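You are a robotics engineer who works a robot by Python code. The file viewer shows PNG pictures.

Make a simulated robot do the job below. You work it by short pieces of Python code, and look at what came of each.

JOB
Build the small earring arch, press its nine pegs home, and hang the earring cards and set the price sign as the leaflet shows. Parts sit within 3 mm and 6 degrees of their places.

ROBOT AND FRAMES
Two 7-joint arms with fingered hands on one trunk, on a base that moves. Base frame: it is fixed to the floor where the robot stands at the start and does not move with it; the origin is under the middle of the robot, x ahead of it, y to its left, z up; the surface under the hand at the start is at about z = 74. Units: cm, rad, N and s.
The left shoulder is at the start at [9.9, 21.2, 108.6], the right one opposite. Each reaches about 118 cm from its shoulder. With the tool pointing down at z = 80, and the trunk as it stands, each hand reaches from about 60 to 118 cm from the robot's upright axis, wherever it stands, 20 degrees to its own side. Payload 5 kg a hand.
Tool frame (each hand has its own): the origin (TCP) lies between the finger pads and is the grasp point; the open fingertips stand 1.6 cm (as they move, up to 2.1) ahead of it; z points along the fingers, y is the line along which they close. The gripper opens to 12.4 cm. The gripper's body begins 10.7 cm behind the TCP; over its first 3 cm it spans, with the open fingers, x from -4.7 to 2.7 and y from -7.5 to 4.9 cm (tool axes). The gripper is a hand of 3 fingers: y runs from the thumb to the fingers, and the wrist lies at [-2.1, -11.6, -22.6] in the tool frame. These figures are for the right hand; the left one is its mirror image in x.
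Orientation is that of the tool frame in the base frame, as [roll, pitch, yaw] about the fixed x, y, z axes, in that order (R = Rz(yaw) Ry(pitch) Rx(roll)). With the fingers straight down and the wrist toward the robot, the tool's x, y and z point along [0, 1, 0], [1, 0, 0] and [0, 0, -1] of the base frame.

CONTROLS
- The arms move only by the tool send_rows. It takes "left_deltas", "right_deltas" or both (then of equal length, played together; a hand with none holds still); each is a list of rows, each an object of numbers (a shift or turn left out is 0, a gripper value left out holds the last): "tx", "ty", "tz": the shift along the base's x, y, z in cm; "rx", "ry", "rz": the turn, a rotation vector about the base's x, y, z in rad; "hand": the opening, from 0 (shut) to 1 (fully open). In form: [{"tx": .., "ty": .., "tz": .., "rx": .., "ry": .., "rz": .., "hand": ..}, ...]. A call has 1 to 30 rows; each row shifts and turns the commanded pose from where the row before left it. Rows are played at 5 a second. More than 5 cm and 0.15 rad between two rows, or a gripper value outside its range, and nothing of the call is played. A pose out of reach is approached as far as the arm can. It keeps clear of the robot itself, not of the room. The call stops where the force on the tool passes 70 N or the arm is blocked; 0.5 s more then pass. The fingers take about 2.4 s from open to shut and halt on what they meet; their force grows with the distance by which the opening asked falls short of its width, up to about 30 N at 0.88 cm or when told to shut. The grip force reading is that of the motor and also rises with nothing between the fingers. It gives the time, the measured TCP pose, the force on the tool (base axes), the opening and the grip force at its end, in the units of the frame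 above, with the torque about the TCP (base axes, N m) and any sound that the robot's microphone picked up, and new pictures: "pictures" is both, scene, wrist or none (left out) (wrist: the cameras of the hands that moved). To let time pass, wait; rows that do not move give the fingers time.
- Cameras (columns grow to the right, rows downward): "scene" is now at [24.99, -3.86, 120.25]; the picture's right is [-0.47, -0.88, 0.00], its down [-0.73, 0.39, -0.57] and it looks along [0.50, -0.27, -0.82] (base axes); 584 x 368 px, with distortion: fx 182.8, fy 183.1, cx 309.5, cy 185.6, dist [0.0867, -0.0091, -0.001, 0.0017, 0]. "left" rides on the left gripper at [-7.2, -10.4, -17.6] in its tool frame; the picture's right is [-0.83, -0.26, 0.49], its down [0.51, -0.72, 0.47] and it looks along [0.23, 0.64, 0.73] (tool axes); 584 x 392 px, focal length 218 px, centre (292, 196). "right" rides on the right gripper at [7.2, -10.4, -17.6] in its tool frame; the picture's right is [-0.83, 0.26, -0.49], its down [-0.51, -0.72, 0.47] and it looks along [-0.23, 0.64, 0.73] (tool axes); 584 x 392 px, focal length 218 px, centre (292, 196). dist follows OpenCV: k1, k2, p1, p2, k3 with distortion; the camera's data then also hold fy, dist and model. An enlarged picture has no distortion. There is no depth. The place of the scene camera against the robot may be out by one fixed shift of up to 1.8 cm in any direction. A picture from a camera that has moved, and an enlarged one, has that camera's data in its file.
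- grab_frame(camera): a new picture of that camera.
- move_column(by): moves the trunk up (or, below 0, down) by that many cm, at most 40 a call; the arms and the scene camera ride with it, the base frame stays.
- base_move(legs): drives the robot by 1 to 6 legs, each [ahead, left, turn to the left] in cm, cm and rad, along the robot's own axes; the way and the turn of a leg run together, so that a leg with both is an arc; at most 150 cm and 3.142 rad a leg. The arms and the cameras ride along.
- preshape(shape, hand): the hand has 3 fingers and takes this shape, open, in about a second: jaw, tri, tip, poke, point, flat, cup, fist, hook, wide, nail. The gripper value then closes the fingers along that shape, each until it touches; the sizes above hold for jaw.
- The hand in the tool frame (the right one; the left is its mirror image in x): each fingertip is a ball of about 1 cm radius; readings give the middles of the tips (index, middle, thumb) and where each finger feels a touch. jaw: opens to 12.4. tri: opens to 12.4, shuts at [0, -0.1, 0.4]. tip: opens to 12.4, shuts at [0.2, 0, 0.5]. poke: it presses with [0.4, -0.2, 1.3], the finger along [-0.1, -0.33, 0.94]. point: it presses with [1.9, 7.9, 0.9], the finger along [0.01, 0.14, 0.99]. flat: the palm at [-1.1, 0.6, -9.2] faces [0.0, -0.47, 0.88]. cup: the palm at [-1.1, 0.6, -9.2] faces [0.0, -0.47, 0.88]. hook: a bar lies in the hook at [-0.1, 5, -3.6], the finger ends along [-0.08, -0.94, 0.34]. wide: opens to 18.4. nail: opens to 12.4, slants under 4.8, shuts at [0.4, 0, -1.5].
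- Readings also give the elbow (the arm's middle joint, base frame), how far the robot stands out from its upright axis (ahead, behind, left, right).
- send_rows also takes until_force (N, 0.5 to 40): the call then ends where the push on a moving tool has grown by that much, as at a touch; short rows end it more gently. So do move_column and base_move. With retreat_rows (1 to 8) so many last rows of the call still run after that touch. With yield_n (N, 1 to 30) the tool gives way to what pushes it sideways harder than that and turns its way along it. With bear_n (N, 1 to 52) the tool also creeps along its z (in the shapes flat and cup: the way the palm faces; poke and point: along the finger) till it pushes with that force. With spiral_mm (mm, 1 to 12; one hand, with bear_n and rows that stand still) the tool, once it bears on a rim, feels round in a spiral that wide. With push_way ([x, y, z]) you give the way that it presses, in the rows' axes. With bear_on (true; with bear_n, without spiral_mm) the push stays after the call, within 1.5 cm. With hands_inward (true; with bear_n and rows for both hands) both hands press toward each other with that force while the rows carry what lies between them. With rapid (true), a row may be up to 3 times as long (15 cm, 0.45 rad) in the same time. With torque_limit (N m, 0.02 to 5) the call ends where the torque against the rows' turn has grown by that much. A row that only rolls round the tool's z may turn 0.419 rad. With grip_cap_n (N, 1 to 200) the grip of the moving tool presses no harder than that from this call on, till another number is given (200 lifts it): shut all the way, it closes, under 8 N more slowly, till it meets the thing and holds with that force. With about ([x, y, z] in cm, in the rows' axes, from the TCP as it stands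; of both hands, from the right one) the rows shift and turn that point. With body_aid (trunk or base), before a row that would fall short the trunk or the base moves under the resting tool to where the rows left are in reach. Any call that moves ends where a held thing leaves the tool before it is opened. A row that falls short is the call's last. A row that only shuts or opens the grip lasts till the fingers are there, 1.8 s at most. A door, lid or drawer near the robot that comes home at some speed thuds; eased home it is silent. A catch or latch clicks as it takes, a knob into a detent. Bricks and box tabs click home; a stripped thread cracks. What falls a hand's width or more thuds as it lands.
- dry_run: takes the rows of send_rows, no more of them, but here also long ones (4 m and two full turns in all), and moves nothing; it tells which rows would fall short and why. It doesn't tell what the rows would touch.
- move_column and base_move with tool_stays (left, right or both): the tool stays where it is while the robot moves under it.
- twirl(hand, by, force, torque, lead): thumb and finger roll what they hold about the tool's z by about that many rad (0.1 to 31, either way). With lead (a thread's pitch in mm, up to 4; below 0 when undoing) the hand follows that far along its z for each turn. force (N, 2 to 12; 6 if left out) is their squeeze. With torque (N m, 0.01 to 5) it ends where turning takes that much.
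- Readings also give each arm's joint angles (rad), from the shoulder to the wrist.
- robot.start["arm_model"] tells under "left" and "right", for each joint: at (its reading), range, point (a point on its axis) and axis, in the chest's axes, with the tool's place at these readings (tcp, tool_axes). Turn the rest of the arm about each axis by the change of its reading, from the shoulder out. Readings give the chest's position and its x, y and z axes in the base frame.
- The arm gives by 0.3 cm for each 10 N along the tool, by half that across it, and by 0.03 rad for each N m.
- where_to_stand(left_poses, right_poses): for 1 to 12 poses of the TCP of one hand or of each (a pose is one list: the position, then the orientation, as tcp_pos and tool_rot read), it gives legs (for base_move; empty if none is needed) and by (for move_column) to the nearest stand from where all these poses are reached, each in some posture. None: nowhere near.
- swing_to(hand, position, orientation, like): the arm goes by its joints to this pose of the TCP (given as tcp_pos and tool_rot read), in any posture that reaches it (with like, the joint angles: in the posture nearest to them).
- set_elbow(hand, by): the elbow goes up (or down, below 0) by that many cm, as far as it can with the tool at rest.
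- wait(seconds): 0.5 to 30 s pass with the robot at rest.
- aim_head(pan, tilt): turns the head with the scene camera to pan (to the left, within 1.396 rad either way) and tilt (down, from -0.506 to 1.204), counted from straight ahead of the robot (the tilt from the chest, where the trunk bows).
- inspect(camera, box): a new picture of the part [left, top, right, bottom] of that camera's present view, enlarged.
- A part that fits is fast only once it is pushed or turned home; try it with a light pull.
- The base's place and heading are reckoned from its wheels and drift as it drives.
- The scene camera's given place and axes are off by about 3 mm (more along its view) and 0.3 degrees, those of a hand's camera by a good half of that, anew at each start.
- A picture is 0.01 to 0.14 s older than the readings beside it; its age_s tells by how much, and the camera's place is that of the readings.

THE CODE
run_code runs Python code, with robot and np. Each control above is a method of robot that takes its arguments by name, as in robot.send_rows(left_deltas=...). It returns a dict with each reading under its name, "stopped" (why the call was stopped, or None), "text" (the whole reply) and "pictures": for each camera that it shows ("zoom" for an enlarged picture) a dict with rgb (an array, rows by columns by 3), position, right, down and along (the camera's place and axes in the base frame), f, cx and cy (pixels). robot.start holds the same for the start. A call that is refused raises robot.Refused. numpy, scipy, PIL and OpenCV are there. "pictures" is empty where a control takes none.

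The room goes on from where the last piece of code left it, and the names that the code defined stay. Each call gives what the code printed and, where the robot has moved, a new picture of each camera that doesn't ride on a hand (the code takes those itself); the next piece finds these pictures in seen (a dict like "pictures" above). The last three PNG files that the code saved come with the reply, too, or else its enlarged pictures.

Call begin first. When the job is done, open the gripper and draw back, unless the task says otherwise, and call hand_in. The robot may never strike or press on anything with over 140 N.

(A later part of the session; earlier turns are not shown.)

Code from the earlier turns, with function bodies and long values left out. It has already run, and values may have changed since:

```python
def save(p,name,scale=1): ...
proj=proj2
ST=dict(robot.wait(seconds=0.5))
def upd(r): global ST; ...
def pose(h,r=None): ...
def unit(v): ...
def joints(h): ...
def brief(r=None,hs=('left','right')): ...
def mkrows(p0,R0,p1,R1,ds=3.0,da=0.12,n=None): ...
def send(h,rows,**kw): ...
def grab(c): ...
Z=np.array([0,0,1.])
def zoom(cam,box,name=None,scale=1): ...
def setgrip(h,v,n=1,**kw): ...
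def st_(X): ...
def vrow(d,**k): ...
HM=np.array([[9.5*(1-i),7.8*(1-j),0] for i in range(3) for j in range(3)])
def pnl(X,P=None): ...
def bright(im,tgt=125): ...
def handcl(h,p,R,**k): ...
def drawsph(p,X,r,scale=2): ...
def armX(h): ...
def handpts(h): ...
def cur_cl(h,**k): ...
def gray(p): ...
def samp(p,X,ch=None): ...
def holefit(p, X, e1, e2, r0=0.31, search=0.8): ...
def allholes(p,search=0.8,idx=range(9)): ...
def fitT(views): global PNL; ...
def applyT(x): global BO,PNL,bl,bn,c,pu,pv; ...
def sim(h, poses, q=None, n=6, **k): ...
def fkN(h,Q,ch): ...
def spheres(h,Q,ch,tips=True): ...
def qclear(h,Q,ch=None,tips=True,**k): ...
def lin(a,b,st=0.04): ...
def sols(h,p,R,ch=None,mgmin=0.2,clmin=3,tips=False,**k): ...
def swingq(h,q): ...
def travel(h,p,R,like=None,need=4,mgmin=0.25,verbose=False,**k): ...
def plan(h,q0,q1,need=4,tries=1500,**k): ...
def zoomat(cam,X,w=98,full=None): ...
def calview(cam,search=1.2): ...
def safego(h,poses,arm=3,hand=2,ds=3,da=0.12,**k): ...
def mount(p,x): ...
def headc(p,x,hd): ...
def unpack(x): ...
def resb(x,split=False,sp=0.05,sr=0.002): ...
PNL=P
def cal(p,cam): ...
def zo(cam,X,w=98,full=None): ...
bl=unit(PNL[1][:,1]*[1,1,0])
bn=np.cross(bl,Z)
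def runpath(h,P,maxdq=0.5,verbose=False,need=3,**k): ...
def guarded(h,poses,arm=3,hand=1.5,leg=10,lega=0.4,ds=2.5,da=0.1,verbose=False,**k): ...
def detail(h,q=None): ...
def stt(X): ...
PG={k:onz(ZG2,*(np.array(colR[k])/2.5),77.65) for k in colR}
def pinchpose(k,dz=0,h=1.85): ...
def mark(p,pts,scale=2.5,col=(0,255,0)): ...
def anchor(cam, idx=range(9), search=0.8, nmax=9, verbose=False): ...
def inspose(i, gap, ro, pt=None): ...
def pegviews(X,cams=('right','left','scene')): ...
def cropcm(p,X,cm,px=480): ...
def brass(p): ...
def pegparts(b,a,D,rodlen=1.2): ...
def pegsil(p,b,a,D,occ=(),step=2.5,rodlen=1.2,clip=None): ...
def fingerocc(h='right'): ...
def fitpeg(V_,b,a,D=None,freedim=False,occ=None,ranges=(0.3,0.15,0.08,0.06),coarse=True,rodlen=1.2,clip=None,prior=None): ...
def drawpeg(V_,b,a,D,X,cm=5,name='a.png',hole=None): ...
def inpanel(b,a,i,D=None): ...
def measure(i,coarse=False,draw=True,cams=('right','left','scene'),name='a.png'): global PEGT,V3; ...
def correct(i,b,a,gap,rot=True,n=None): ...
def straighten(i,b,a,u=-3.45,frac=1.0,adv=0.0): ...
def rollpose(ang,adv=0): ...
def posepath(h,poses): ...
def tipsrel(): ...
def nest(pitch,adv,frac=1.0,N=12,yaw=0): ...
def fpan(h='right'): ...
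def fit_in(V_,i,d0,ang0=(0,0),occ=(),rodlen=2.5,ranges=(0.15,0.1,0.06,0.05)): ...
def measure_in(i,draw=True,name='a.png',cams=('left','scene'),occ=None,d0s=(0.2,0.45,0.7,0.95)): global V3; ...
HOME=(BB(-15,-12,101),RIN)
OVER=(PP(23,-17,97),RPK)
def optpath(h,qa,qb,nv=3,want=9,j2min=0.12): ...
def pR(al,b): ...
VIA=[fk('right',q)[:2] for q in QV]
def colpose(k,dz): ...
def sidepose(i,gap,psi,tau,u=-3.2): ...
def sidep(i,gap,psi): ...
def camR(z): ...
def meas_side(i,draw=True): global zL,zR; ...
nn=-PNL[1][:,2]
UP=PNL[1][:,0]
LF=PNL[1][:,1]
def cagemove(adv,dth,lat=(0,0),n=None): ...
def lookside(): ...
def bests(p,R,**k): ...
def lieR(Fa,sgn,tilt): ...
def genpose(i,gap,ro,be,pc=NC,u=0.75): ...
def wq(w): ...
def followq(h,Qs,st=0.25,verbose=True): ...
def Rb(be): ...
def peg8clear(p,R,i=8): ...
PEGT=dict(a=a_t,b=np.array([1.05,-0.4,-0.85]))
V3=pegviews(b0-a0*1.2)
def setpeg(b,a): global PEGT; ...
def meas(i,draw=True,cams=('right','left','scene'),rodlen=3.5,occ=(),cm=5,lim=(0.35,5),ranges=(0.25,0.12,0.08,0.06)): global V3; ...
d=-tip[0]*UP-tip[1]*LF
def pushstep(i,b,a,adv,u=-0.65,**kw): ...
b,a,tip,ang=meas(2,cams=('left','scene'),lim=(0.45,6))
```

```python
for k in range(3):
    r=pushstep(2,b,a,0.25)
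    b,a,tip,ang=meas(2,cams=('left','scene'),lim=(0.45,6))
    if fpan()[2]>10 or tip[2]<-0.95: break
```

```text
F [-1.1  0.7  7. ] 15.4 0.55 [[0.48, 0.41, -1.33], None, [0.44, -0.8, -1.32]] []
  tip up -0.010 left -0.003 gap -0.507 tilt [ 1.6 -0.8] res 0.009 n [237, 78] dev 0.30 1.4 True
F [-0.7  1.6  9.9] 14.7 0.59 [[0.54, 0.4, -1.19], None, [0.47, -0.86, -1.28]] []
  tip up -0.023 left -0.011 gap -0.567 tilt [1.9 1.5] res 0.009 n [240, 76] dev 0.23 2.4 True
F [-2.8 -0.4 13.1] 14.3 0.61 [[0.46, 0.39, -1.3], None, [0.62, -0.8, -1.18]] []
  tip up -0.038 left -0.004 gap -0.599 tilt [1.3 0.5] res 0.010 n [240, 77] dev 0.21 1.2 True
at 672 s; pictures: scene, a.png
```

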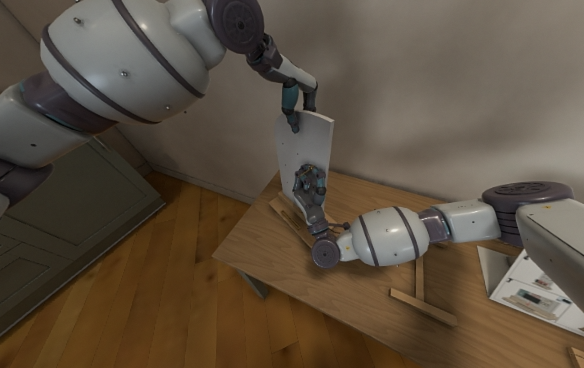

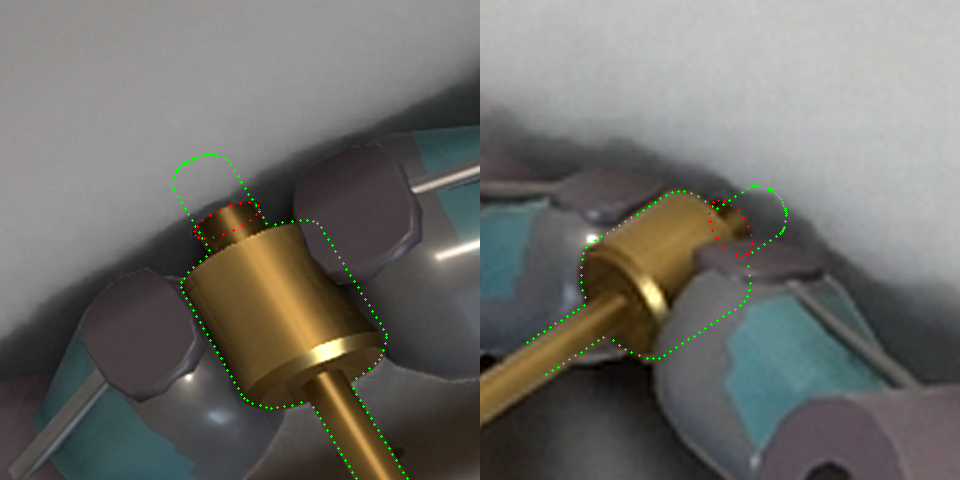

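```python
for k in range(6):
    r=send('right',[vrow(-nn*0.07)]*3+[{},{},{}]);f=fpan();print(f,ST['right_grip_force'])
    if f[2]<-1.0: break
b,a,tip,ang=meas(2,cams=('left','scene'),lim=(0.6,6),ranges=(0.4,0.2,0.1,0.06))
```

```text
[-1.6  0.1 10. ] 14.9
[-1.1  0.6  7.1] 15.2
[-1.7 -0.4  3.9] 15.4
[-1.7 -1.6  0.3] 15.5
[-1.  -1.4 -3.1] 15.1
  tip up 0.091 left -0.013 gap -0.053 tilt [-2.9  0.4] res 0.009 n [207, 66] dev 0.32 4.5 True
at 678 s; pictures: scene, a.png
```

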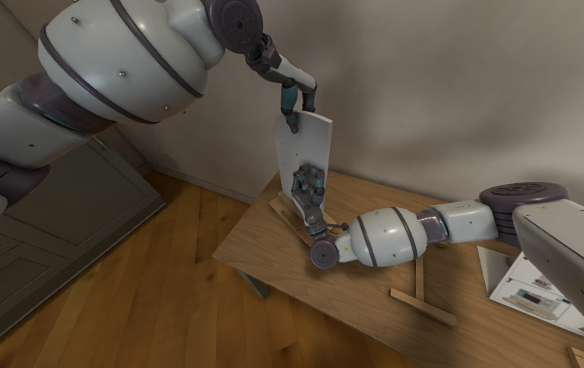

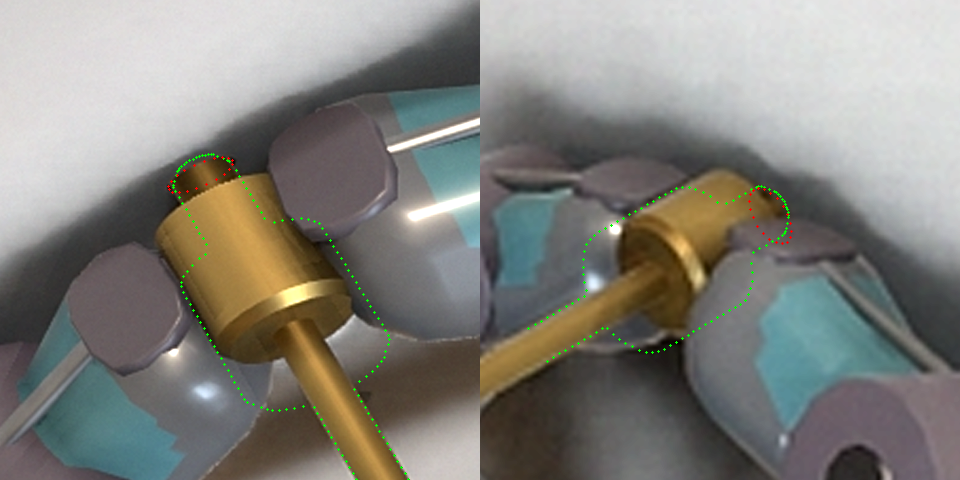

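```python
send('right',[vrow(nn*0.08+UP*0.02)]*2+[{}]);print(fpan())
setgrip('right',0.17,2);print(ST['right_opening'],fpan())
b,a,dep,tilt=measure_in(2,draw=False,occ=(),d0s=(0.6,))
p,R=pose('right');F=np.array(ST['right_fingertips']);mid=p+R@(F[0]+F[2])/2;print('mid',PNL[1].T@(mid-pnl(HM[2])))
send('right',[vrow((-nn*1.7+UP*0.2)/6)]*6+[{}])
setgrip('right',0.055,2);print(ST['right_opening'],fpan(),ST.get('right_touch'))
b,a,dep,tilt=measure_in(2,occ=(),d0s=(0.6,))
p,R=pose('right');F=np.array(ST['right_fingertips']);print([PNL[1].T@(p+R@f_-pnl(HM[2])) for f_ in F])
```

```text
[-1.3 -1.7 -1.3]
2.31 [-0.8 -0.3 -0.3]
  IN depth 0.540 tilt [-4.4  0.9] off [-0.   -0.01] inliers 166.0
mid [-0.39  0.32  1.41]
0.7 [-0.1 -0.1 -0. ] None
  IN depth 0.535 tilt [-3.5 -0.2] off [-0.01  0.  ] inliers 164.0
[array([-0.59,  1.66,  3.15]), array([-3.33, -1.19,  6.11]), array([ 0.06, -1.14,  3.06])]
at 684 s; pictures: scene, a.png
```

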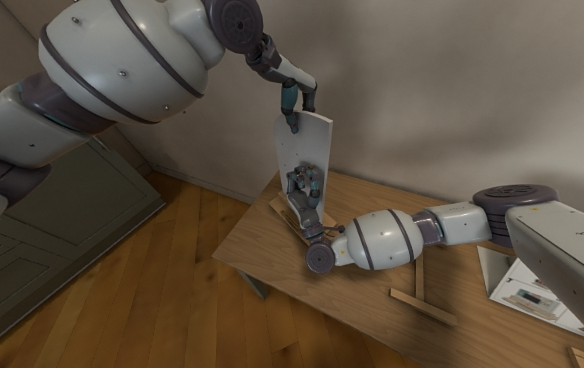

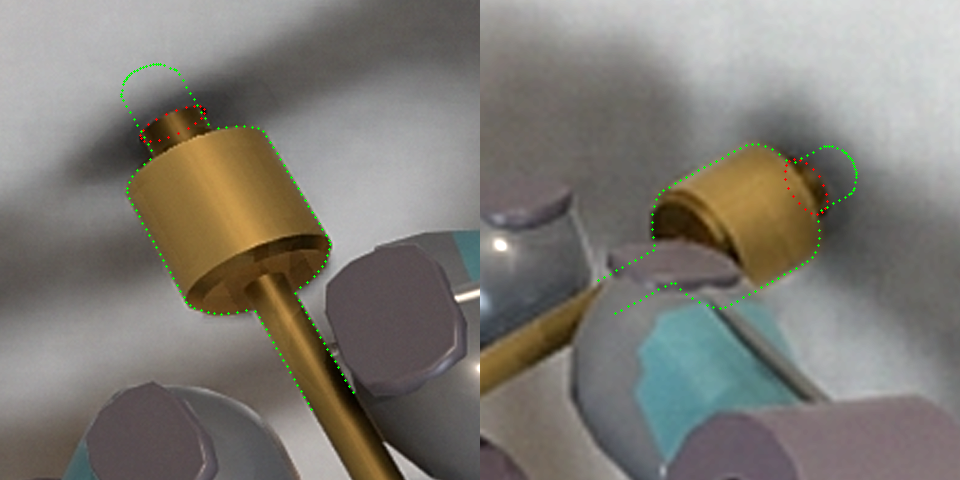

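```python
send('right',[vrow((-LF*0.28+UP*0.22)/2)]*2+[{}])
setgrip('right',0.035,2);print(ST['right_opening'],fpan(),ST.get('right_touch'))
p,R=pose('right');F=np.array(ST['right_fingertips']);print([PNL[1].T@(p+R@f_-pnl(HM[2])) for f_ in F])
def heard(r): return [l for l in r['text'].split('\n') if 'heard' in l]
for k in range(8):
    r=send('right',[vrow(nn*0.075)]*4+[{},{}]);f=fpan();print(f,ST.get('right_touch'),heard(r))
    if heard(r) or f[2]>13: break
b,a,dep,tilt=measure_in(2,occ=(),d0s=(0.6,0.8,0.97))
```

```text
0.43 [0.  0.1 0.1] None
[array([-0.29,  1.14,  3.03]), array([-2.98, -1.56,  6.2 ]), array([ 0.18, -1.3 ,  3.13])]
[-0.4  0.1 -0.5] None []
[0.2 0.2 0.6] [[1.06, 0.59, -1.21], None, None] []
[-0.2  0.9  3.2] [[1.11, 0.69, -1.31], None, [1.11, -0.62, -1.36]] []
[-0.   1.4  5.7] [[1.0, 0.72, -1.29], None, [0.81, -0.58, -1.36]] []
[-0.7  2.2  9. ] [[0.94, 0.76, -1.28], None, [0.82, -0.61, -1.38]] []
[-0.4  2.2  8.4] [[0.98, 0.68, -1.4], None, [0.87, -0.58, -1.39]] ['heard: snap']
  IN depth 0.952 tilt [ 0.6 -2.3] off [-0.01  0.  ] inliers 107.0
at 694 s; pictures: scene, a.png
```

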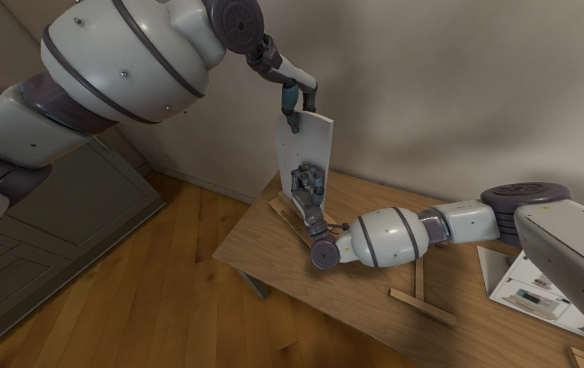

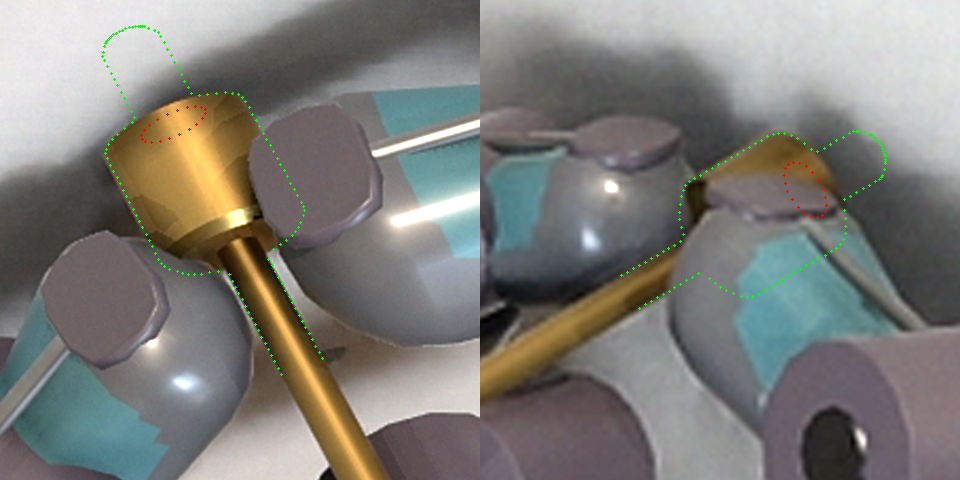

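```python
r=send('right',[vrow(nn*0.075)]*3+[{},{}]);print(fpan(),heard(r))
send('right',[vrow(-nn*0.3)]*4+[{}]);setgrip('right',0.2,1)
send('right',[vrow((-nn*1.0-UP*0.4))]*6+[{}]);print(fpan())
b,a,dep,tilt=measure_in(2,occ=(),d0s=(0.95,))
brief()
```

```text
[-0.5  3.  11.2] []
[-0.3  0.2  0.7]
  IN depth 0.976 tilt [1.2 0.7] off [-0.01 -0.01] inliers 160.0
L p [ 59.17  18.51 119.26] rot [-3.123, -0.003, 1.014] F [-0.2, -0.2, -0.3] M [0.0, -0.03, 0.12] op 0.23 gf 30.0
R p [ 47.82  17.72 108.72] rot [-0.278, 0.408, -0.605] F [-0.5, 0.6, -0.3] M [-0.02, -0.02, 0.04] op 2.57 gf 0.1
  t 699.1 stopped None | left_touch: [[-0.87, 0.34, 0.48], [1.5, 0.28, 0.51], [-0.12, -0.91, 0.39]]
at 699 s; pictures: scene, a.png
```

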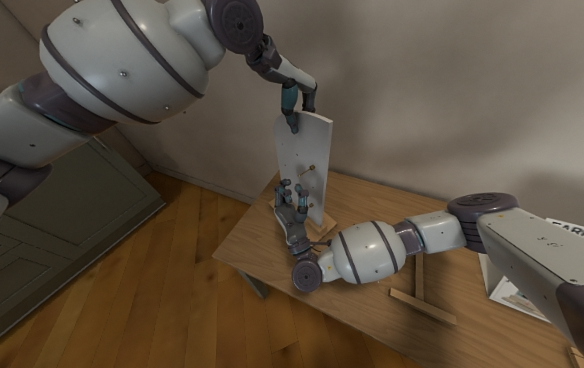

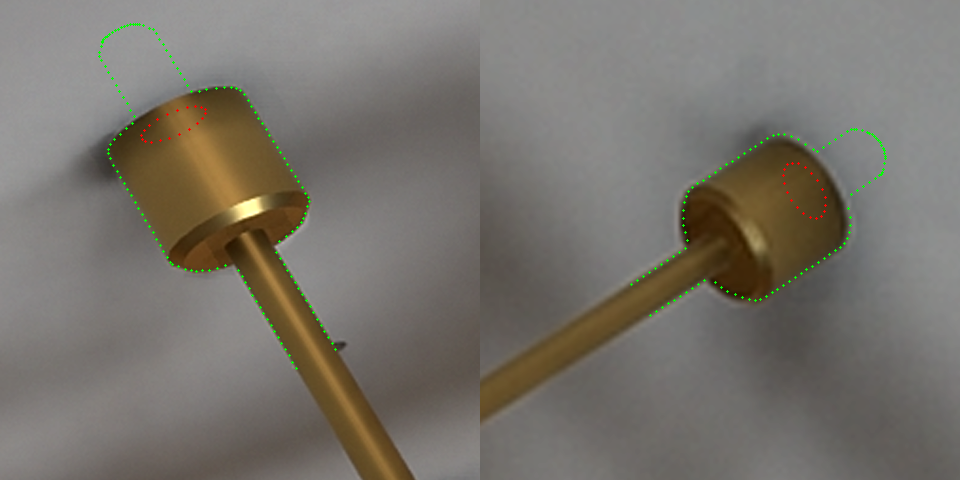

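```python
DONE=[8,2]
CAP=[[(0.5,2.3,-1.4,1.0),(0.7,3.9,-2.0,1.15),(1.1,5.6,-4.8,1.25),(1.5,4,-9.5,1.4)],
     [(-1.25,-0.45,-5.75,1.0),(-1.3,0.35,-3.9,1.2),(-1.4,4.0,-3.6,1.3),(-1.6,4,-9.5,1.4)],
     [(0.28,-2.3,-1.7,1.05),(0.1,-4.9,-2.3,1.4),(-0.2,-5.6,-6.5,1.5),(-0.8,-4,-11,1.8)]]
NS=np.vstack([np.linspace(np.array(f_[k],float),np.array(f_[k+1],float),7) for f_ in CAP for k in range(3)])
NT=np.array([0.42,-0.1,-0.57])   # between the nail tips
print({k:np.round(st_(v)[:2],1).tolist() for k,v in PG.items()})
def npose(k,al,be,dz=0):
    R=pR(al,be);return PG[k]*[1,1,0]+Z*(77.5+dz)-R@(NT+[0,0,-1.0]),R
def nbclear(k,al,be,others):
    p,R=npose(k,al,be);X=NS[:,:3]@R.T+p;m=9
    for j in others:
        d=np.linalg.norm(X[:,:2]-PG[j][:2],axis=1);dz=np.maximum(X[:,2]-82.55,0)
        m=min(m,(np.hypot(d,dz)-NS[:,3]-0.27).min())
    return m
rem=[7,8,0,1,2,3,4]
for k in (7,8,0,4):
    oth=[j for j in rem if j!=k]
    print(k,[(al,round(nbclear(k,al,10,oth),1)) for al in range(0,360,10) if nbclear(k,al,10,oth)>0.3])
for al in range(0,360,20):
    print(al,[ (lambda o: None if o is None else o[1:])(bests(*npose(k,al,10))) for k in (0,7,4)])
```

```text
{0: [28.4, -16.3], 1: [28.4, -20.5], 2: [28.4, -24.6], 3: [28.3, -28.8], 4: [28.3, -32.9], 5: [24.2, -18.4], 6: [24.2, -22.5], 7: [24.2, -26.7], 8: [24.2, -30.9]}
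7 [(120, np.float64(0.5))]
8 [(60, np.float64(0.9)), (130, np.float64(0.3))]
0 [(0, np.float64(0.6)), (10, np.float64(0.6)), (20, np.float64(0.3)), (120, np.float64(0.5)), (130, np.float64(1.1)), (140, np.float64(1.7)), (150, np.float64(2.2)), (160, np.float64(2.7)), (170, np.float64(3.1)), (180, np.float64(3.4)), (190, np.float64(3.2)), (200, np.float64(2.9)), (210, np.float64(2.5)), (220, np.float64(2.1)), (230, np.float64(1.5)), (240, np.float64(0.9)), (310, np.float64(0.3)), (320, np.float64(1.0)), (330, np.float64(0.9)), (340, np.float64(0.6)), (350, np.float64(0.5))]
4 [(0, np.float64(0.8)), (130, np.float64(0.4)), (140, np.float64(0.6)), (300, np.float64(0.5)), (310, np.float64(1.1)), (320, np.float64(1.7)), (330, np.float64(2.2)), (340, np.float64(2.2)), (350, np.float64(1.5))]
0 [(0.14, -2.0, 3.6), (0.39, -4.2, 1.0), (0.04, -2.8, 3.7)]
20 [(0.47, -1.6, 4.2), (0.43, -5.5, 2.8), (0.15, -3.0, 4.2)]
40 [(0.5, 1.6, 4.2), (0.85, -5.3, 4.2), (0.14, -2.8, 4.2)]
60 [(0.46, 5.8, 4.2), (0.14, -3.9, 4.2), (0.11, -2.0, 4.2)]
80 [(0.54, 7.5, 4.2), (0.47, -0.3, 4.2), (0.02, -0.2, 4.2)]
100 [(0.47, 7.9, 1.5), (0.38, 3.9, 4.2), (0.24, 2.9, 1.6)]
120 [(0.29, 3.4, -1.6), (0.5, 7.2, 2.6), (0.58, 3.5, -1.5)]
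140 [(0.0, -1.0, -3.6), (0.28, 3.2, 0.6), (0.03, -0.9, -3.5)]
160 [(0.01, -4.9, -4.3), (0.01, -0.7, -0.1), (0.02, -4.8, -4.2)]
180 [(0.01, -7.7, -3.6), (0.0, -3.4, 0.6), None]
200 [(0.04, -9.1, -1.6), (0.06, -4.9, 2.6), None]
220 [None, (0.05, -4.7, 4.2), None]
240 [None, (0.01, -3.0, 4.2), None]
260 [(0.01, -4.2, 1.8), (0.03, -0.0, 4.2), None]
280 [(0.03, -0.3, 3.1), (0.14, 1.4, 4.2), None]
300 [(0.21, 2.6, 2.3), (0.09, 1.0, 2.8), (0.05, -0.6, 2.4)]
320 [(0.14, 1.7, 2.1), (0.0, -1.6, 1.0), (0.03, 0.0, 2.2)]
340 [(0.05, -0.7, 2.5), (0.14, -3.1, 0.4), (0.01, -1.8, 2.6)]
at 699 s; pictures: none, as the robot has not moved
```

```python
def search(k,oth,bes=(10,15,20,25,30),als=range(50,160,6)):
    out=[]
    for be in bes:
        for al in als:
            nb=nbclear(k,al,be,oth)
            if nb<0.15: continue
            hc=handcl('right',*npose(k,al,be))
            if hc<1.0: continue
            o=bests(*npose(k,al,be))
            if o is None or o[1]<0.15 or o[2]<2.5: continue
            out.append((be,al,round(float(nb),1),round(float(hc),1),o[1],o[2]))
    return out
for k,oth in [(7,[8,0,1,2,3,4]),(8,[7,0,1,2,3,4]),(8,[0,1,2,3,4]),(0,[7,8,1,2,3,4]),(1,[7,8,2,3,4]),(1,[2,3,4]),(2,[3,4]),(3,[4]),(4,[])]:
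    print(k,oth,search(k,oth)[:14])
```

```text
7 [8, 0, 1, 2, 3, 4] [(10, 116, 0.2, 3.2, 0.48, 6.8), (10, 122, 0.6, 2.4, 0.5, 7.2), (10, 128, 0.4, 1.7, 0.47, 5.8), (15, 116, 0.3, 4.0, 0.46, 6.4), (15, 122, 0.7, 3.7, 0.47, 7.5), (15, 128, 0.6, 2.9, 0.49, 7.2), (15, 134, 0.2, 2.2, 0.48, 5.7), (20, 116, 0.3, 3.8, 0.45, 6.0), (20, 122, 0.7, 3.8, 0.45, 7.3), (20, 128, 0.8, 3.8, 0.48, 6.1), (20, 134, 0.3, 3.3, 0.48, 6.9), (25, 116, 0.3, 3.5, 0.43, 5.9), (25, 122, 0.7, 3.5, 0.45, 5.8), (25, 128, 0.9, 3.5, 0.48, 6.3)]
8 [7, 0, 1, 2, 3, 4] [(10, 128, 0.2, 1.7, 0.46, 5.3), (15, 134, 0.2, 2.2, 0.56, 5.7), (20, 134, 0.2, 3.4, 0.49, 5.8), (25, 134, 0.2, 3.5, 0.5, 6.1), (30, 128, 0.3, 3.3, 0.47, 5.8), (30, 134, 0.3, 3.3, 0.49, 6.5)]
8 [0, 1, 2, 3, 4] [(10, 110, 1.7, 4.1, 0.39, 3.0), (10, 116, 1.3, 3.2, 0.35, 3.9), (10, 122, 0.9, 2.4, 0.39, 4.6), (10, 128, 0.4, 1.7, 0.46, 5.3), (15, 110, 1.7, 4.0, 0.49, 2.7), (15, 116, 1.4, 4.0, 0.49, 3.5), (15, 122, 1.1, 3.7, 0.46, 4.3), (15, 128, 0.6, 2.9, 0.42, 5.1), (15, 134, 0.2, 2.2, 0.56, 5.7), (20, 110, 1.8, 3.8, 0.38, 2.5), (20, 116, 1.4, 3.8, 0.44, 3.5), (20, 122, 1.1, 3.8, 0.47, 4.3), (20, 128, 0.8, 3.8, 0.52, 5.1), (20, 134, 0.4, 3.4, 0.49, 5.8)]
0 [7, 8, 1, 2, 3, 4] [(20, 116, 0.3, 1.8, 0.45, 7.4), (25, 116, 0.3, 3.2, 0.47, 7.7), (25, 122, 0.7, 2.2, 0.46, 7.2), (25, 128, 1.1, 1.2, 0.43, 5.6), (30, 116, 0.4, 3.3, 0.5, 6.6), (30, 122, 0.8, 3.3, 0.46, 7.0), (30, 128, 1.1, 2.4, 0.45, 6.8), (30, 134, 1.5, 1.4, 0.42, 5.0)]
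1 [7, 8, 2, 3, 4] [(20, 116, 0.3, 1.8, 0.49, 7.4), (25, 116, 0.2, 3.2, 0.5, 7.7), (25, 122, 0.3, 2.2, 0.49, 7.2), (25, 128, 0.7, 1.2, 0.46, 5.6), (30, 116, 0.2, 3.3, 0.53, 6.6), (30, 122, 0.4, 3.3, 0.5, 7.0), (30, 128, 0.8, 2.5, 0.49, 6.8), (30, 134, 1.4, 1.4, 0.4, 5.0)]
1 [2, 3, 4] [(20, 116, 0.3, 1.8, 0.49, 7.4), (25, 116, 0.3, 3.2, 0.5, 7.7), (25, 122, 0.7, 2.2, 0.49, 7.2), (25, 128, 1.1, 1.2, 0.46, 5.6), (30, 116, 0.4, 3.3, 0.53, 6.6), (30, 122, 0.8, 3.3, 0.5, 7.0), (30, 128, 1.1, 2.5, 0.49, 6.8), (30, 134, 1.4, 1.4, 0.4, 5.0)]
2 [3, 4] [(20, 116, 0.3, 1.8, 0.53, 7.2), (25, 116, 0.3, 3.2, 0.54, 7.0), (25, 122, 0.7, 2.2, 0.53, 7.2), (25, 128, 1.1, 1.2, 0.47, 5.6), (30, 116, 0.4, 3.3, 0.54, 6.7), (30, 122, 0.8, 3.3, 0.54, 7.0), (30, 128, 1.1, 2.5, 0.53, 6.8), (30, 134, 1.5, 1.4, 0.41, 5.0)]
3 [4] [(20, 116, 0.3, 1.8, 0.5, 6.8), (25, 116, 0.3, 3.3, 0.48, 6.7), (25, 122, 0.7, 2.2, 0.49, 7.3), (25, 128, 1.1, 1.2, 0.56, 5.6), (30, 116, 0.3, 3.3, 0.47, 6.8), (30, 122, 0.7, 3.3, 0.48, 6.1), (30, 128, 1.1, 2.5, 0.54, 6.6), (30, 134, 1.4, 1.5, 0.48, 5.0)]
4 [] [(10, 98, 9.0, 1.9, 0.21, 2.5), (15, 104, 9.0, 2.4, 0.27, 2.5), (15, 110, 9.0, 1.4, 0.3, 3.6), (20, 110, 9.0, 2.9, 0.44, 2.8), (20, 116, 9.0, 1.9, 0.41, 4.0), (25, 110, 9.0, 3.5, 0.48, 2.5), (25, 116, 9.0, 3.3, 0.52, 3.7), (25, 122, 9.0, 2.2, 0.51, 4.8), (25, 128, 9.0, 1.3, 0.51, 5.6), (30, 110, 9.0, 3.3, 0.45, 2.6), (30, 116, 9.0, 3.3, 0.46, 3.8), (30, 122, 9.0, 3.3, 0.48, 4.9), (30, 128, 9.0, 2.5, 0.52, 5.9), (30, 134, 9.0, 1.5, 0.56, 5.1)]
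at 699 s; pictures: none, as the robot has not moved
```

```python
p,R=pose('right')
print(sim('right',[(p-bn*5-bl*2,R),HOME]+VIA+[OVER]))
guarded('right',[(p-bn*5-bl*2,R),HOME],arm=2,hand=0.5,verbose=True)
print(sim('right',VIA+[OVER]))
```

```text
{'arm': 8.0, 'hand': 3.9, 'mg': 0.03, 'err': 0.0, 'q': array([ 0.73,  0.16,  0.57,  1.77, -0.99, -1.97,  1.71])}
   [ 1.18  0.48 -1.91  2.06 -1.45 -1.6  -0.84] (12.5, 8.3) pred 10.6
   [ 1.03  0.4  -1.76  2.08 -1.38 -1.69 -0.76] (13.1, 9.5) pred 12.6
   [ 0.83  0.31 -1.55  2.1  -1.33 -1.7  -0.69] (10.6, 10.8) pred 13.2
   [ 0.67  0.22 -1.38  2.15 -1.26 -1.7  -0.64] (8.4, 11.6) pred 8.8
   [ 0.59  0.13 -1.24  2.2  -1.11 -1.77 -0.56] (7.5, 11.5) pred 7.7
   [ 0.52  0.04 -1.1   2.25 -0.95 -1.83 -0.48] (7.2, 11.1) pred 7.1
{'arm': 6.8, 'hand': 4.3, 'mg': 0.03, 'err': 0.0, 'q': array([ 0.74,  0.16,  0.57,  1.77, -0.99, -1.97,  1.71])}
at 707 s; pictures: scene
```

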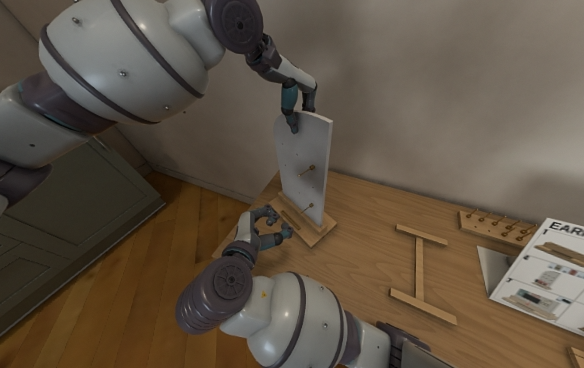

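```python
guarded('right',VIA+[OVER],leg=14,lega=0.5,arm=4,hand=3)
print(joints('right'),cur_cl('right'))
AL,BP=124,24
tg=npose(7,AL,BP,7.0);print(sim('right',[tg,npose(7,AL,BP,0)]))
setgrip('right',0.19,0)
guarded('right',[tg],arm=3,hand=1.5)
p,R=pose('right');F=np.array(ST['right_fingertips'])
zr=zo('right',PG[7]+Z*3,w=170)
pts=[PG[k] for k in (7,8,1,2,3)]+[PG[k]+Z*4.85 for k in (7,8,1,2,3)]
save(mark(zr,pts,2.5),'a.png');brief(hs=('right',))
```

```text
[ 0.81  0.05  0.69  1.77 -1.13 -1.84  1.63] (10.8, 4.4)
{'arm': 4.4, 'hand': 1.7, 'mg': 0.2, 'err': 0.0, 'q': array([ 0.69,  0.12,  0.86,  1.41, -0.95, -1.53,  1.88])}
R p [ 68.53 -59.86  82.7 ] rot [-3.138, -0.416, -0.754] F [0.2, 0.7, -0.1] M [0.01, -0.01, 0.02] op 2.42 gf 0.1
  t 724.7 stopped None | left_touch: [[-0.93, 0.3, 0.57], [1.6, 0.39, 0.46], [0.02, -0.96, 0.39]]
at 725 s; pictures: scene, a.png
```

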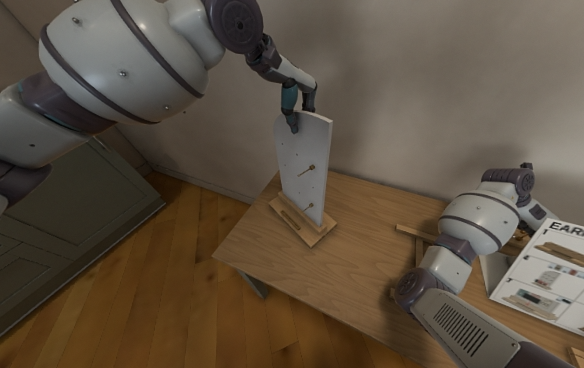

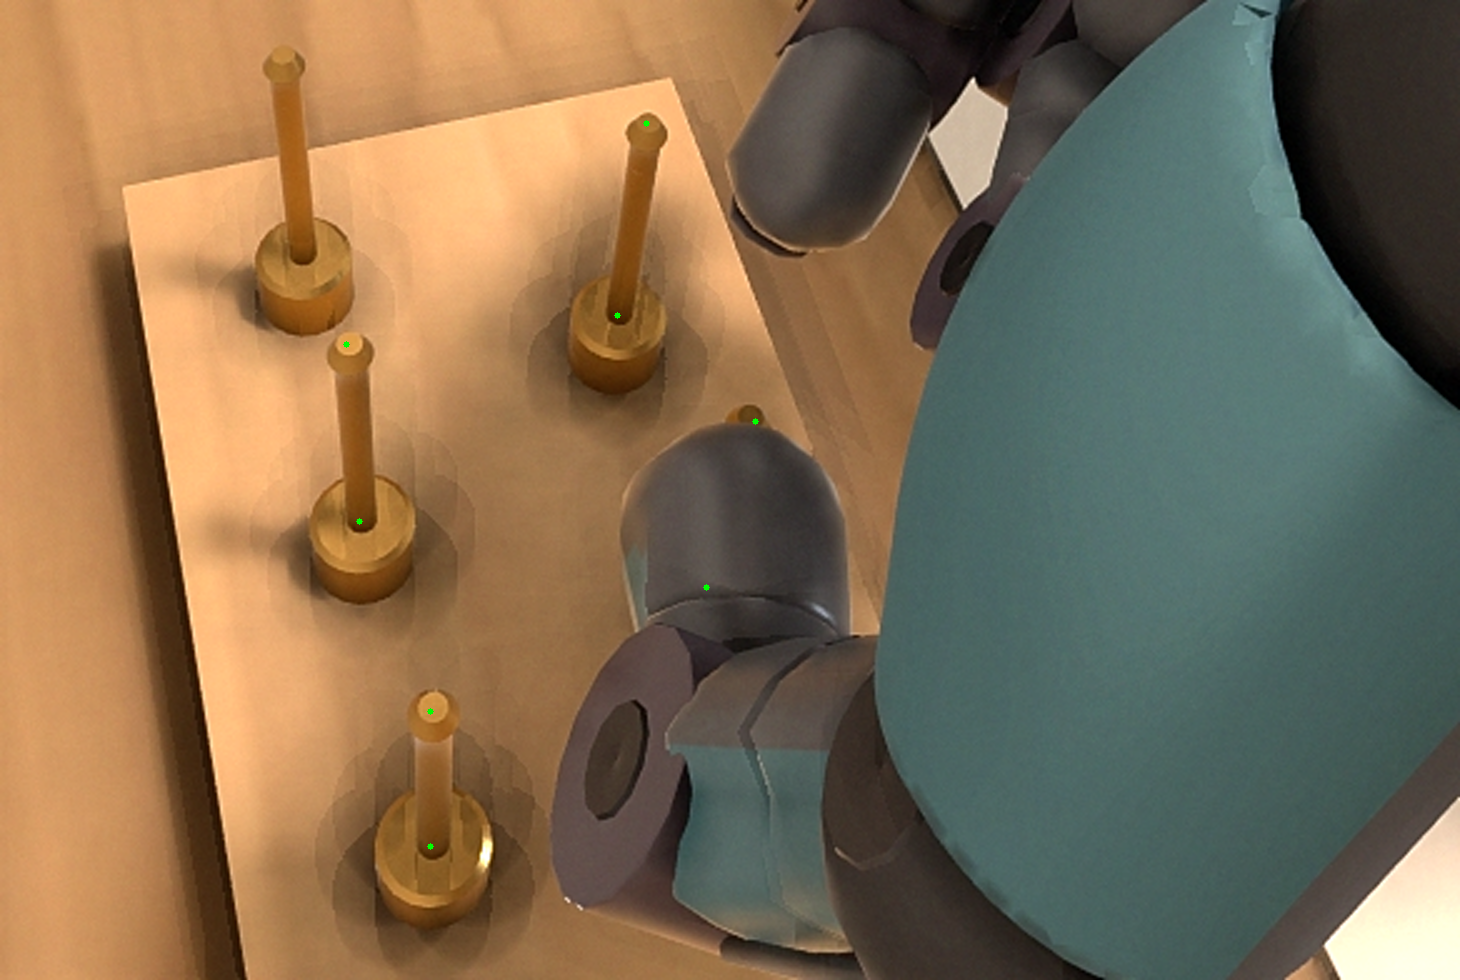

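```python
NT=np.array([0.47,-0.25,-0.57])
def lower(k,dz1):
    p,R=pose('right');tg=npose(k,AL,BP,dz1);n=max(2,int(np.linalg.norm(tg[0]-p)/0.4))
    return send('right',mkrows(p,R,*tg,n=n),until_force=2.5)
r=lower(7,1.2);print(r['stopped'],ST.get('right_touch'))
z1=zo('right',PG[7]+Z*1,w=130)
p,R=pose('right');print(p+R@(NT+[0,0,-1])-PG[7])
r=send('right',[vrow(-Z*0.1)]*18,until_force=2.5);brief(hs=('right',))
p,R=pose('right');F=np.array(ST['right_fingertips']);print(F,[np.round(p+R@f_-PG[7],2) for f_ in F])
z2=zo('right',PG[7]+Z*1,w=130)
save(np.hstack([mark(z1,[PG[7],PG[7]+Z*4.85],1.5),mark(z2,[PG[7],PG[7]+Z*4.85,p+R@F[0],p+R@F[2]],1.5)]),'a.png')
```

```text
None None
[0.   0.19 1.14]
STOP: stopped in row 18 (right hand): the force on the tool changed by as much as was asked; the commanded pose now lies on the row's line, as far along as the tool got
R p [ 68.32 -59.67  75.78] rot [-3.14, -0.419, -0.755] F [1.4, -0.4, 2.0] M [0.04, 0.0, -0.01] op 2.48 gf 0.0
  t 732.3 stopped stopped in row 18 (right hand): the force on the tool changed by as much as was asked; the commanded pose now lies on the row's line, as far along as the tool got | left_touch: [[-0.92, 0.27, 0.47], [1.62, 0.38, 0.47], [0.02, -0.94, 0.35]] | right_touch: [-, -, [-0.16, -1.51, -0.61]] | stopped in row 18 (right hand): the force on the tool changed by as much as was asked; the commanded pose now lies on the row's line, as far along as the tool got
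[[ 0.49  2.23 -1.51]
 [-1.29 -0.46 -5.54]
 [ 0.37 -2.36 -1.57]] [array([-1.75, -1.61, -0.34]), array([-2.29,  2.59,  2.62]), array([ 1.29,  1.83, -0.33])]
at 732 s; pictures: scene, a.png
```

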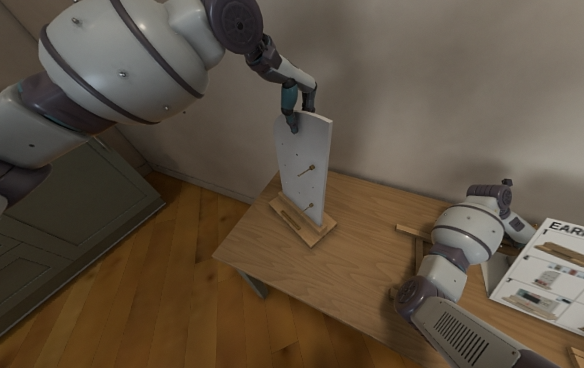

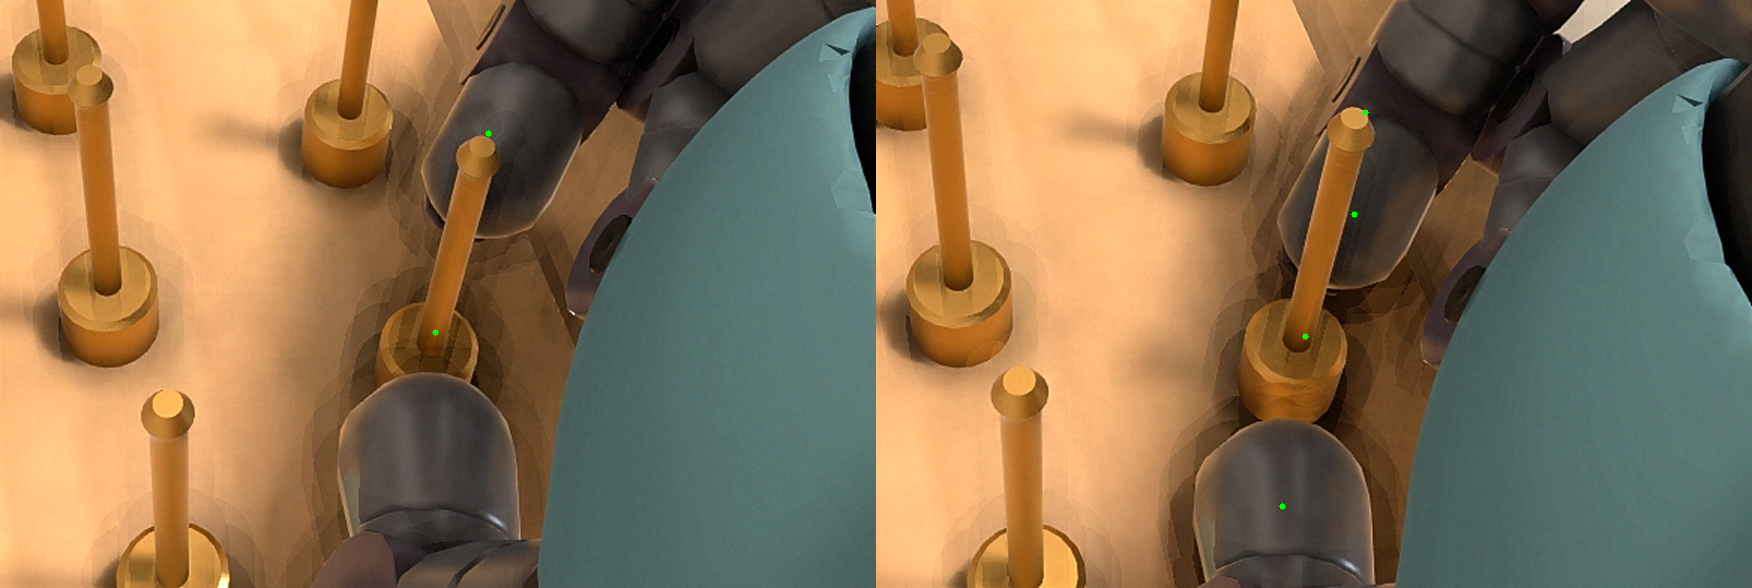

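```python
p,R=pose('right');xh=unit(R[:,0]*[1,1,0]);yh=unit(R[:,1]*[1,1,0])
send('right',[vrow(Z*0.15),vrow(Z*0.1+xh*0.15),vrow(xh*0.17),{}])
r=send('right',[vrow(-Z*0.07)]*12,until_force=2.0);print(r['stopped'],ST.get('right_touch'))
p,R=pose('right');F=np.array(ST['right_fingertips'])
uv=proj(cal(grab('right'),'right'),p+R@[0.47,-0.25,-1.57])[0];print(uv)
BOX=[round(uv[0]-49),round(uv[1]-40),round(uv[0]+49),round(uv[1]+26)]
z2=cal(zoom('right',BOX),'right')
save(mark(z2,[PG[7],p+R@F[0],p+R@F[2],p+R@[0.47,-0.25,-1.57]],2.5),'a.png')
```

```text
STOP: stopped in row 6 (right hand): the force on the tool changed by as much as was asked; the commanded pose now lies on the row's line, as far along as the tool got
stopped in row 6 (right hand): the force on the tool changed by as much as was asked; the commanded pose now lies on the row's line, as far along as the tool got [None, None, [-0.27, -1.58, -0.53]]
[300.29 239.2 ]
at 735 s; pictures: scene, a.png
```

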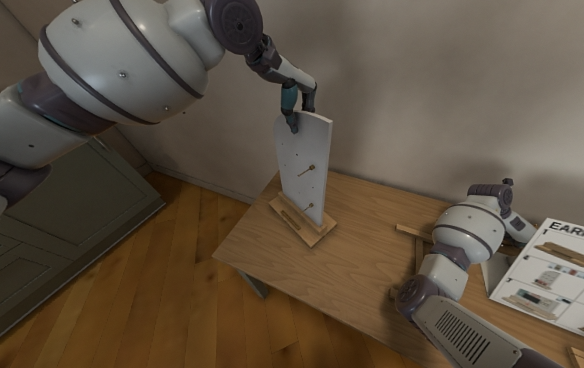

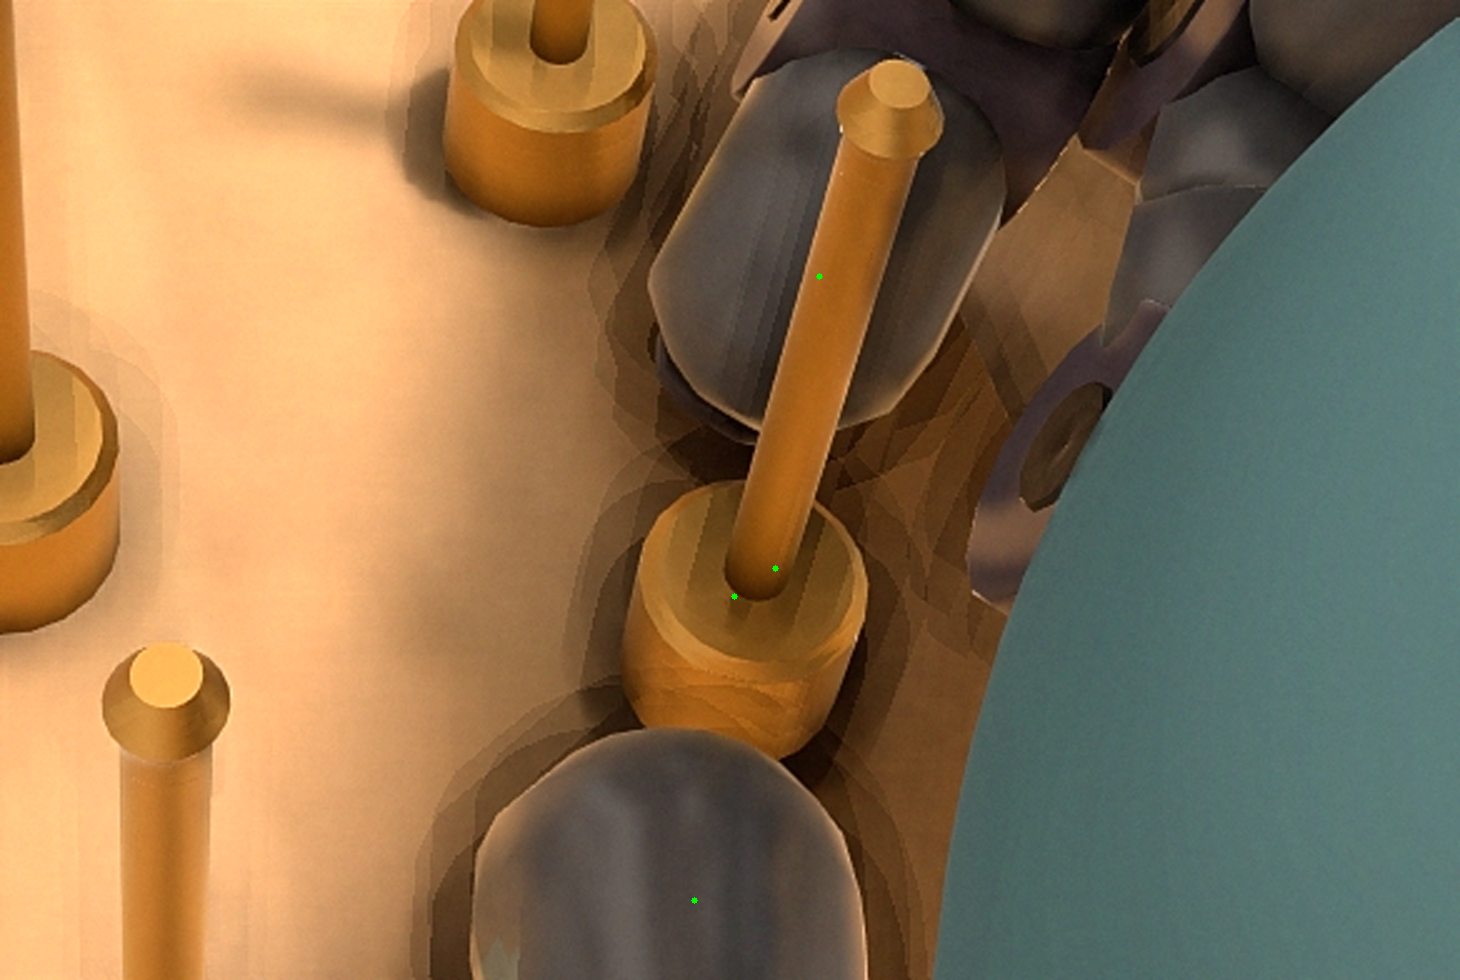

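```python
TPL=dict(img=np.array(z2['rgb']),c=np.array([757,573])/2.5,ideal=np.array([748,578])/2.5)
def gstate(): print('  op',ST['right_opening'],'gf',ST['right_grip_force'],ST.get('right_touch'),ST['right_fingertips'][0],ST['right_fingertips'][2],ST.get('right_mean force'),'z',ST['right_tcp_pos'][2])
send('right',[{}]*4,bear_n=3.5,push_way=[0,0,-1]);gstate()
send('right',[{'hand':0.0}]+[{}]*8,bear_n=3.5,push_way=[0,0,-1]);gstate()
za=zoom('right',BOX)
send('right',[vrow(Z*0.15)]*4+[{},{}]);gstate()
zb=zoom('right',BOX)
for k in range(2):
    upd(robot.wait(seconds=5));gstate()
zc=zoom('right',BOX)
save(np.hstack([bright(z['rgb'],110) for z in (za,zb,zc)]),'a.png')
```

```text
op 2.52 gf 0.0 [None, None, [-0.27, -1.84, -0.65]] [0.49, 2.23, -1.51] [0.28, -2.15, -1.7] [0.15, 0.23, 2.86] z 75.7
  op 0.93 gf 15.0 [[0.07, 0.72, -0.9], None, [0.08, -0.88, -1.42]] [0.67, 1.22, -1.51] [0.37, -1.52, -1.84] [0.15, -1.84, 3.54] z 75.61
  op 0.9 gf 14.8 [[0.08, 0.58, -0.98], None, [0.11, -0.78, -1.43]] [0.64, 1.36, -1.34] [0.37, -1.52, -1.84] [-1.08, -0.55, -0.92] z 75.99
  op 0.87 gf 7.2 [[0.2, 0.51, -1.16], None, [0.3, -0.85, -1.74]] [0.64, 1.36, -1.34] [0.45, -1.66, -1.68] [-0.85, -0.35, -0.3] z 76.03
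  op 0.87 gf 6.6 [[0.23, 0.51, -1.1], None, [0.15, -0.91, -1.66]] [0.64, 1.36, -1.34] [0.32, -1.66, -1.67] [-0.37, -0.42, -0.16] z 76.03
at 751 s; pictures: scene, a.png
```

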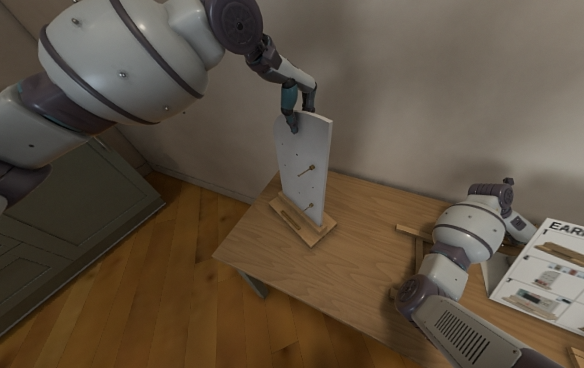

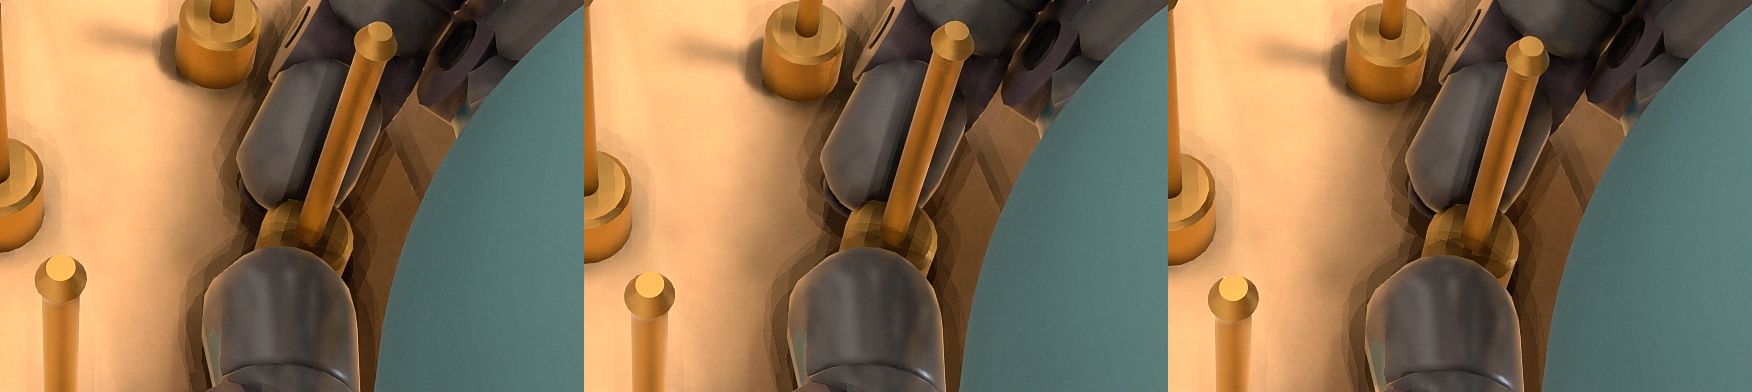

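```python
send('right',[vrow(Z*0.15)]*5+[{},{}]);gstate()
za=zoom('right',BOX)
for k in range(2):
    upd(robot.wait(seconds=5));gstate()
zb=zoom('right',BOX)
for k in range(2):
    upd(robot.wait(seconds=5));gstate()
zc=zoom('right',BOX)
save(np.hstack([bright(z['rgb'],110) for z in (za,zb,zc)]),'a.png')
```

```text
op 0.85 gf 6.7 [[0.15, 0.54, -1.17], None, [0.25, -0.87, -1.71]] [0.64, 1.16, -1.39] [0.39, -1.66, -1.71] [0.4, 0.28, -0.15] z 76.88
  op 0.85 gf 6.2 [[0.23, 0.54, -1.19], None, [0.12, -0.96, -1.72]] [0.58, 1.12, -1.52] [0.39, -1.66, -1.71] [-0.02, -0.05, -0.33] z 76.88
  op 0.87 gf 6.6 [[0.31, 0.48, -1.36], None, [0.31, -0.79, -1.82]] [0.61, 1.26, -1.4] [0.39, -1.66, -1.71] [0.09, 0.04, -0.06] z 76.88
  op 0.85 gf 7.0 [[0.12, 0.43, -1.16], None, [0.17, -0.75, -1.63]] [0.61, 1.26, -1.4] [0.39, -1.66, -1.71] [-0.01, -0.13, -0.15] z 76.88
  op 0.85 gf 6.7 [[0.3, 0.47, -1.4], None, [0.23, -0.75, -1.71]] [0.61, 1.26, -1.4] [0.39, -1.66, -1.71] [-0.01, -0.05, -0.29] z 76.88
at 772 s; pictures: scene, a.png
```

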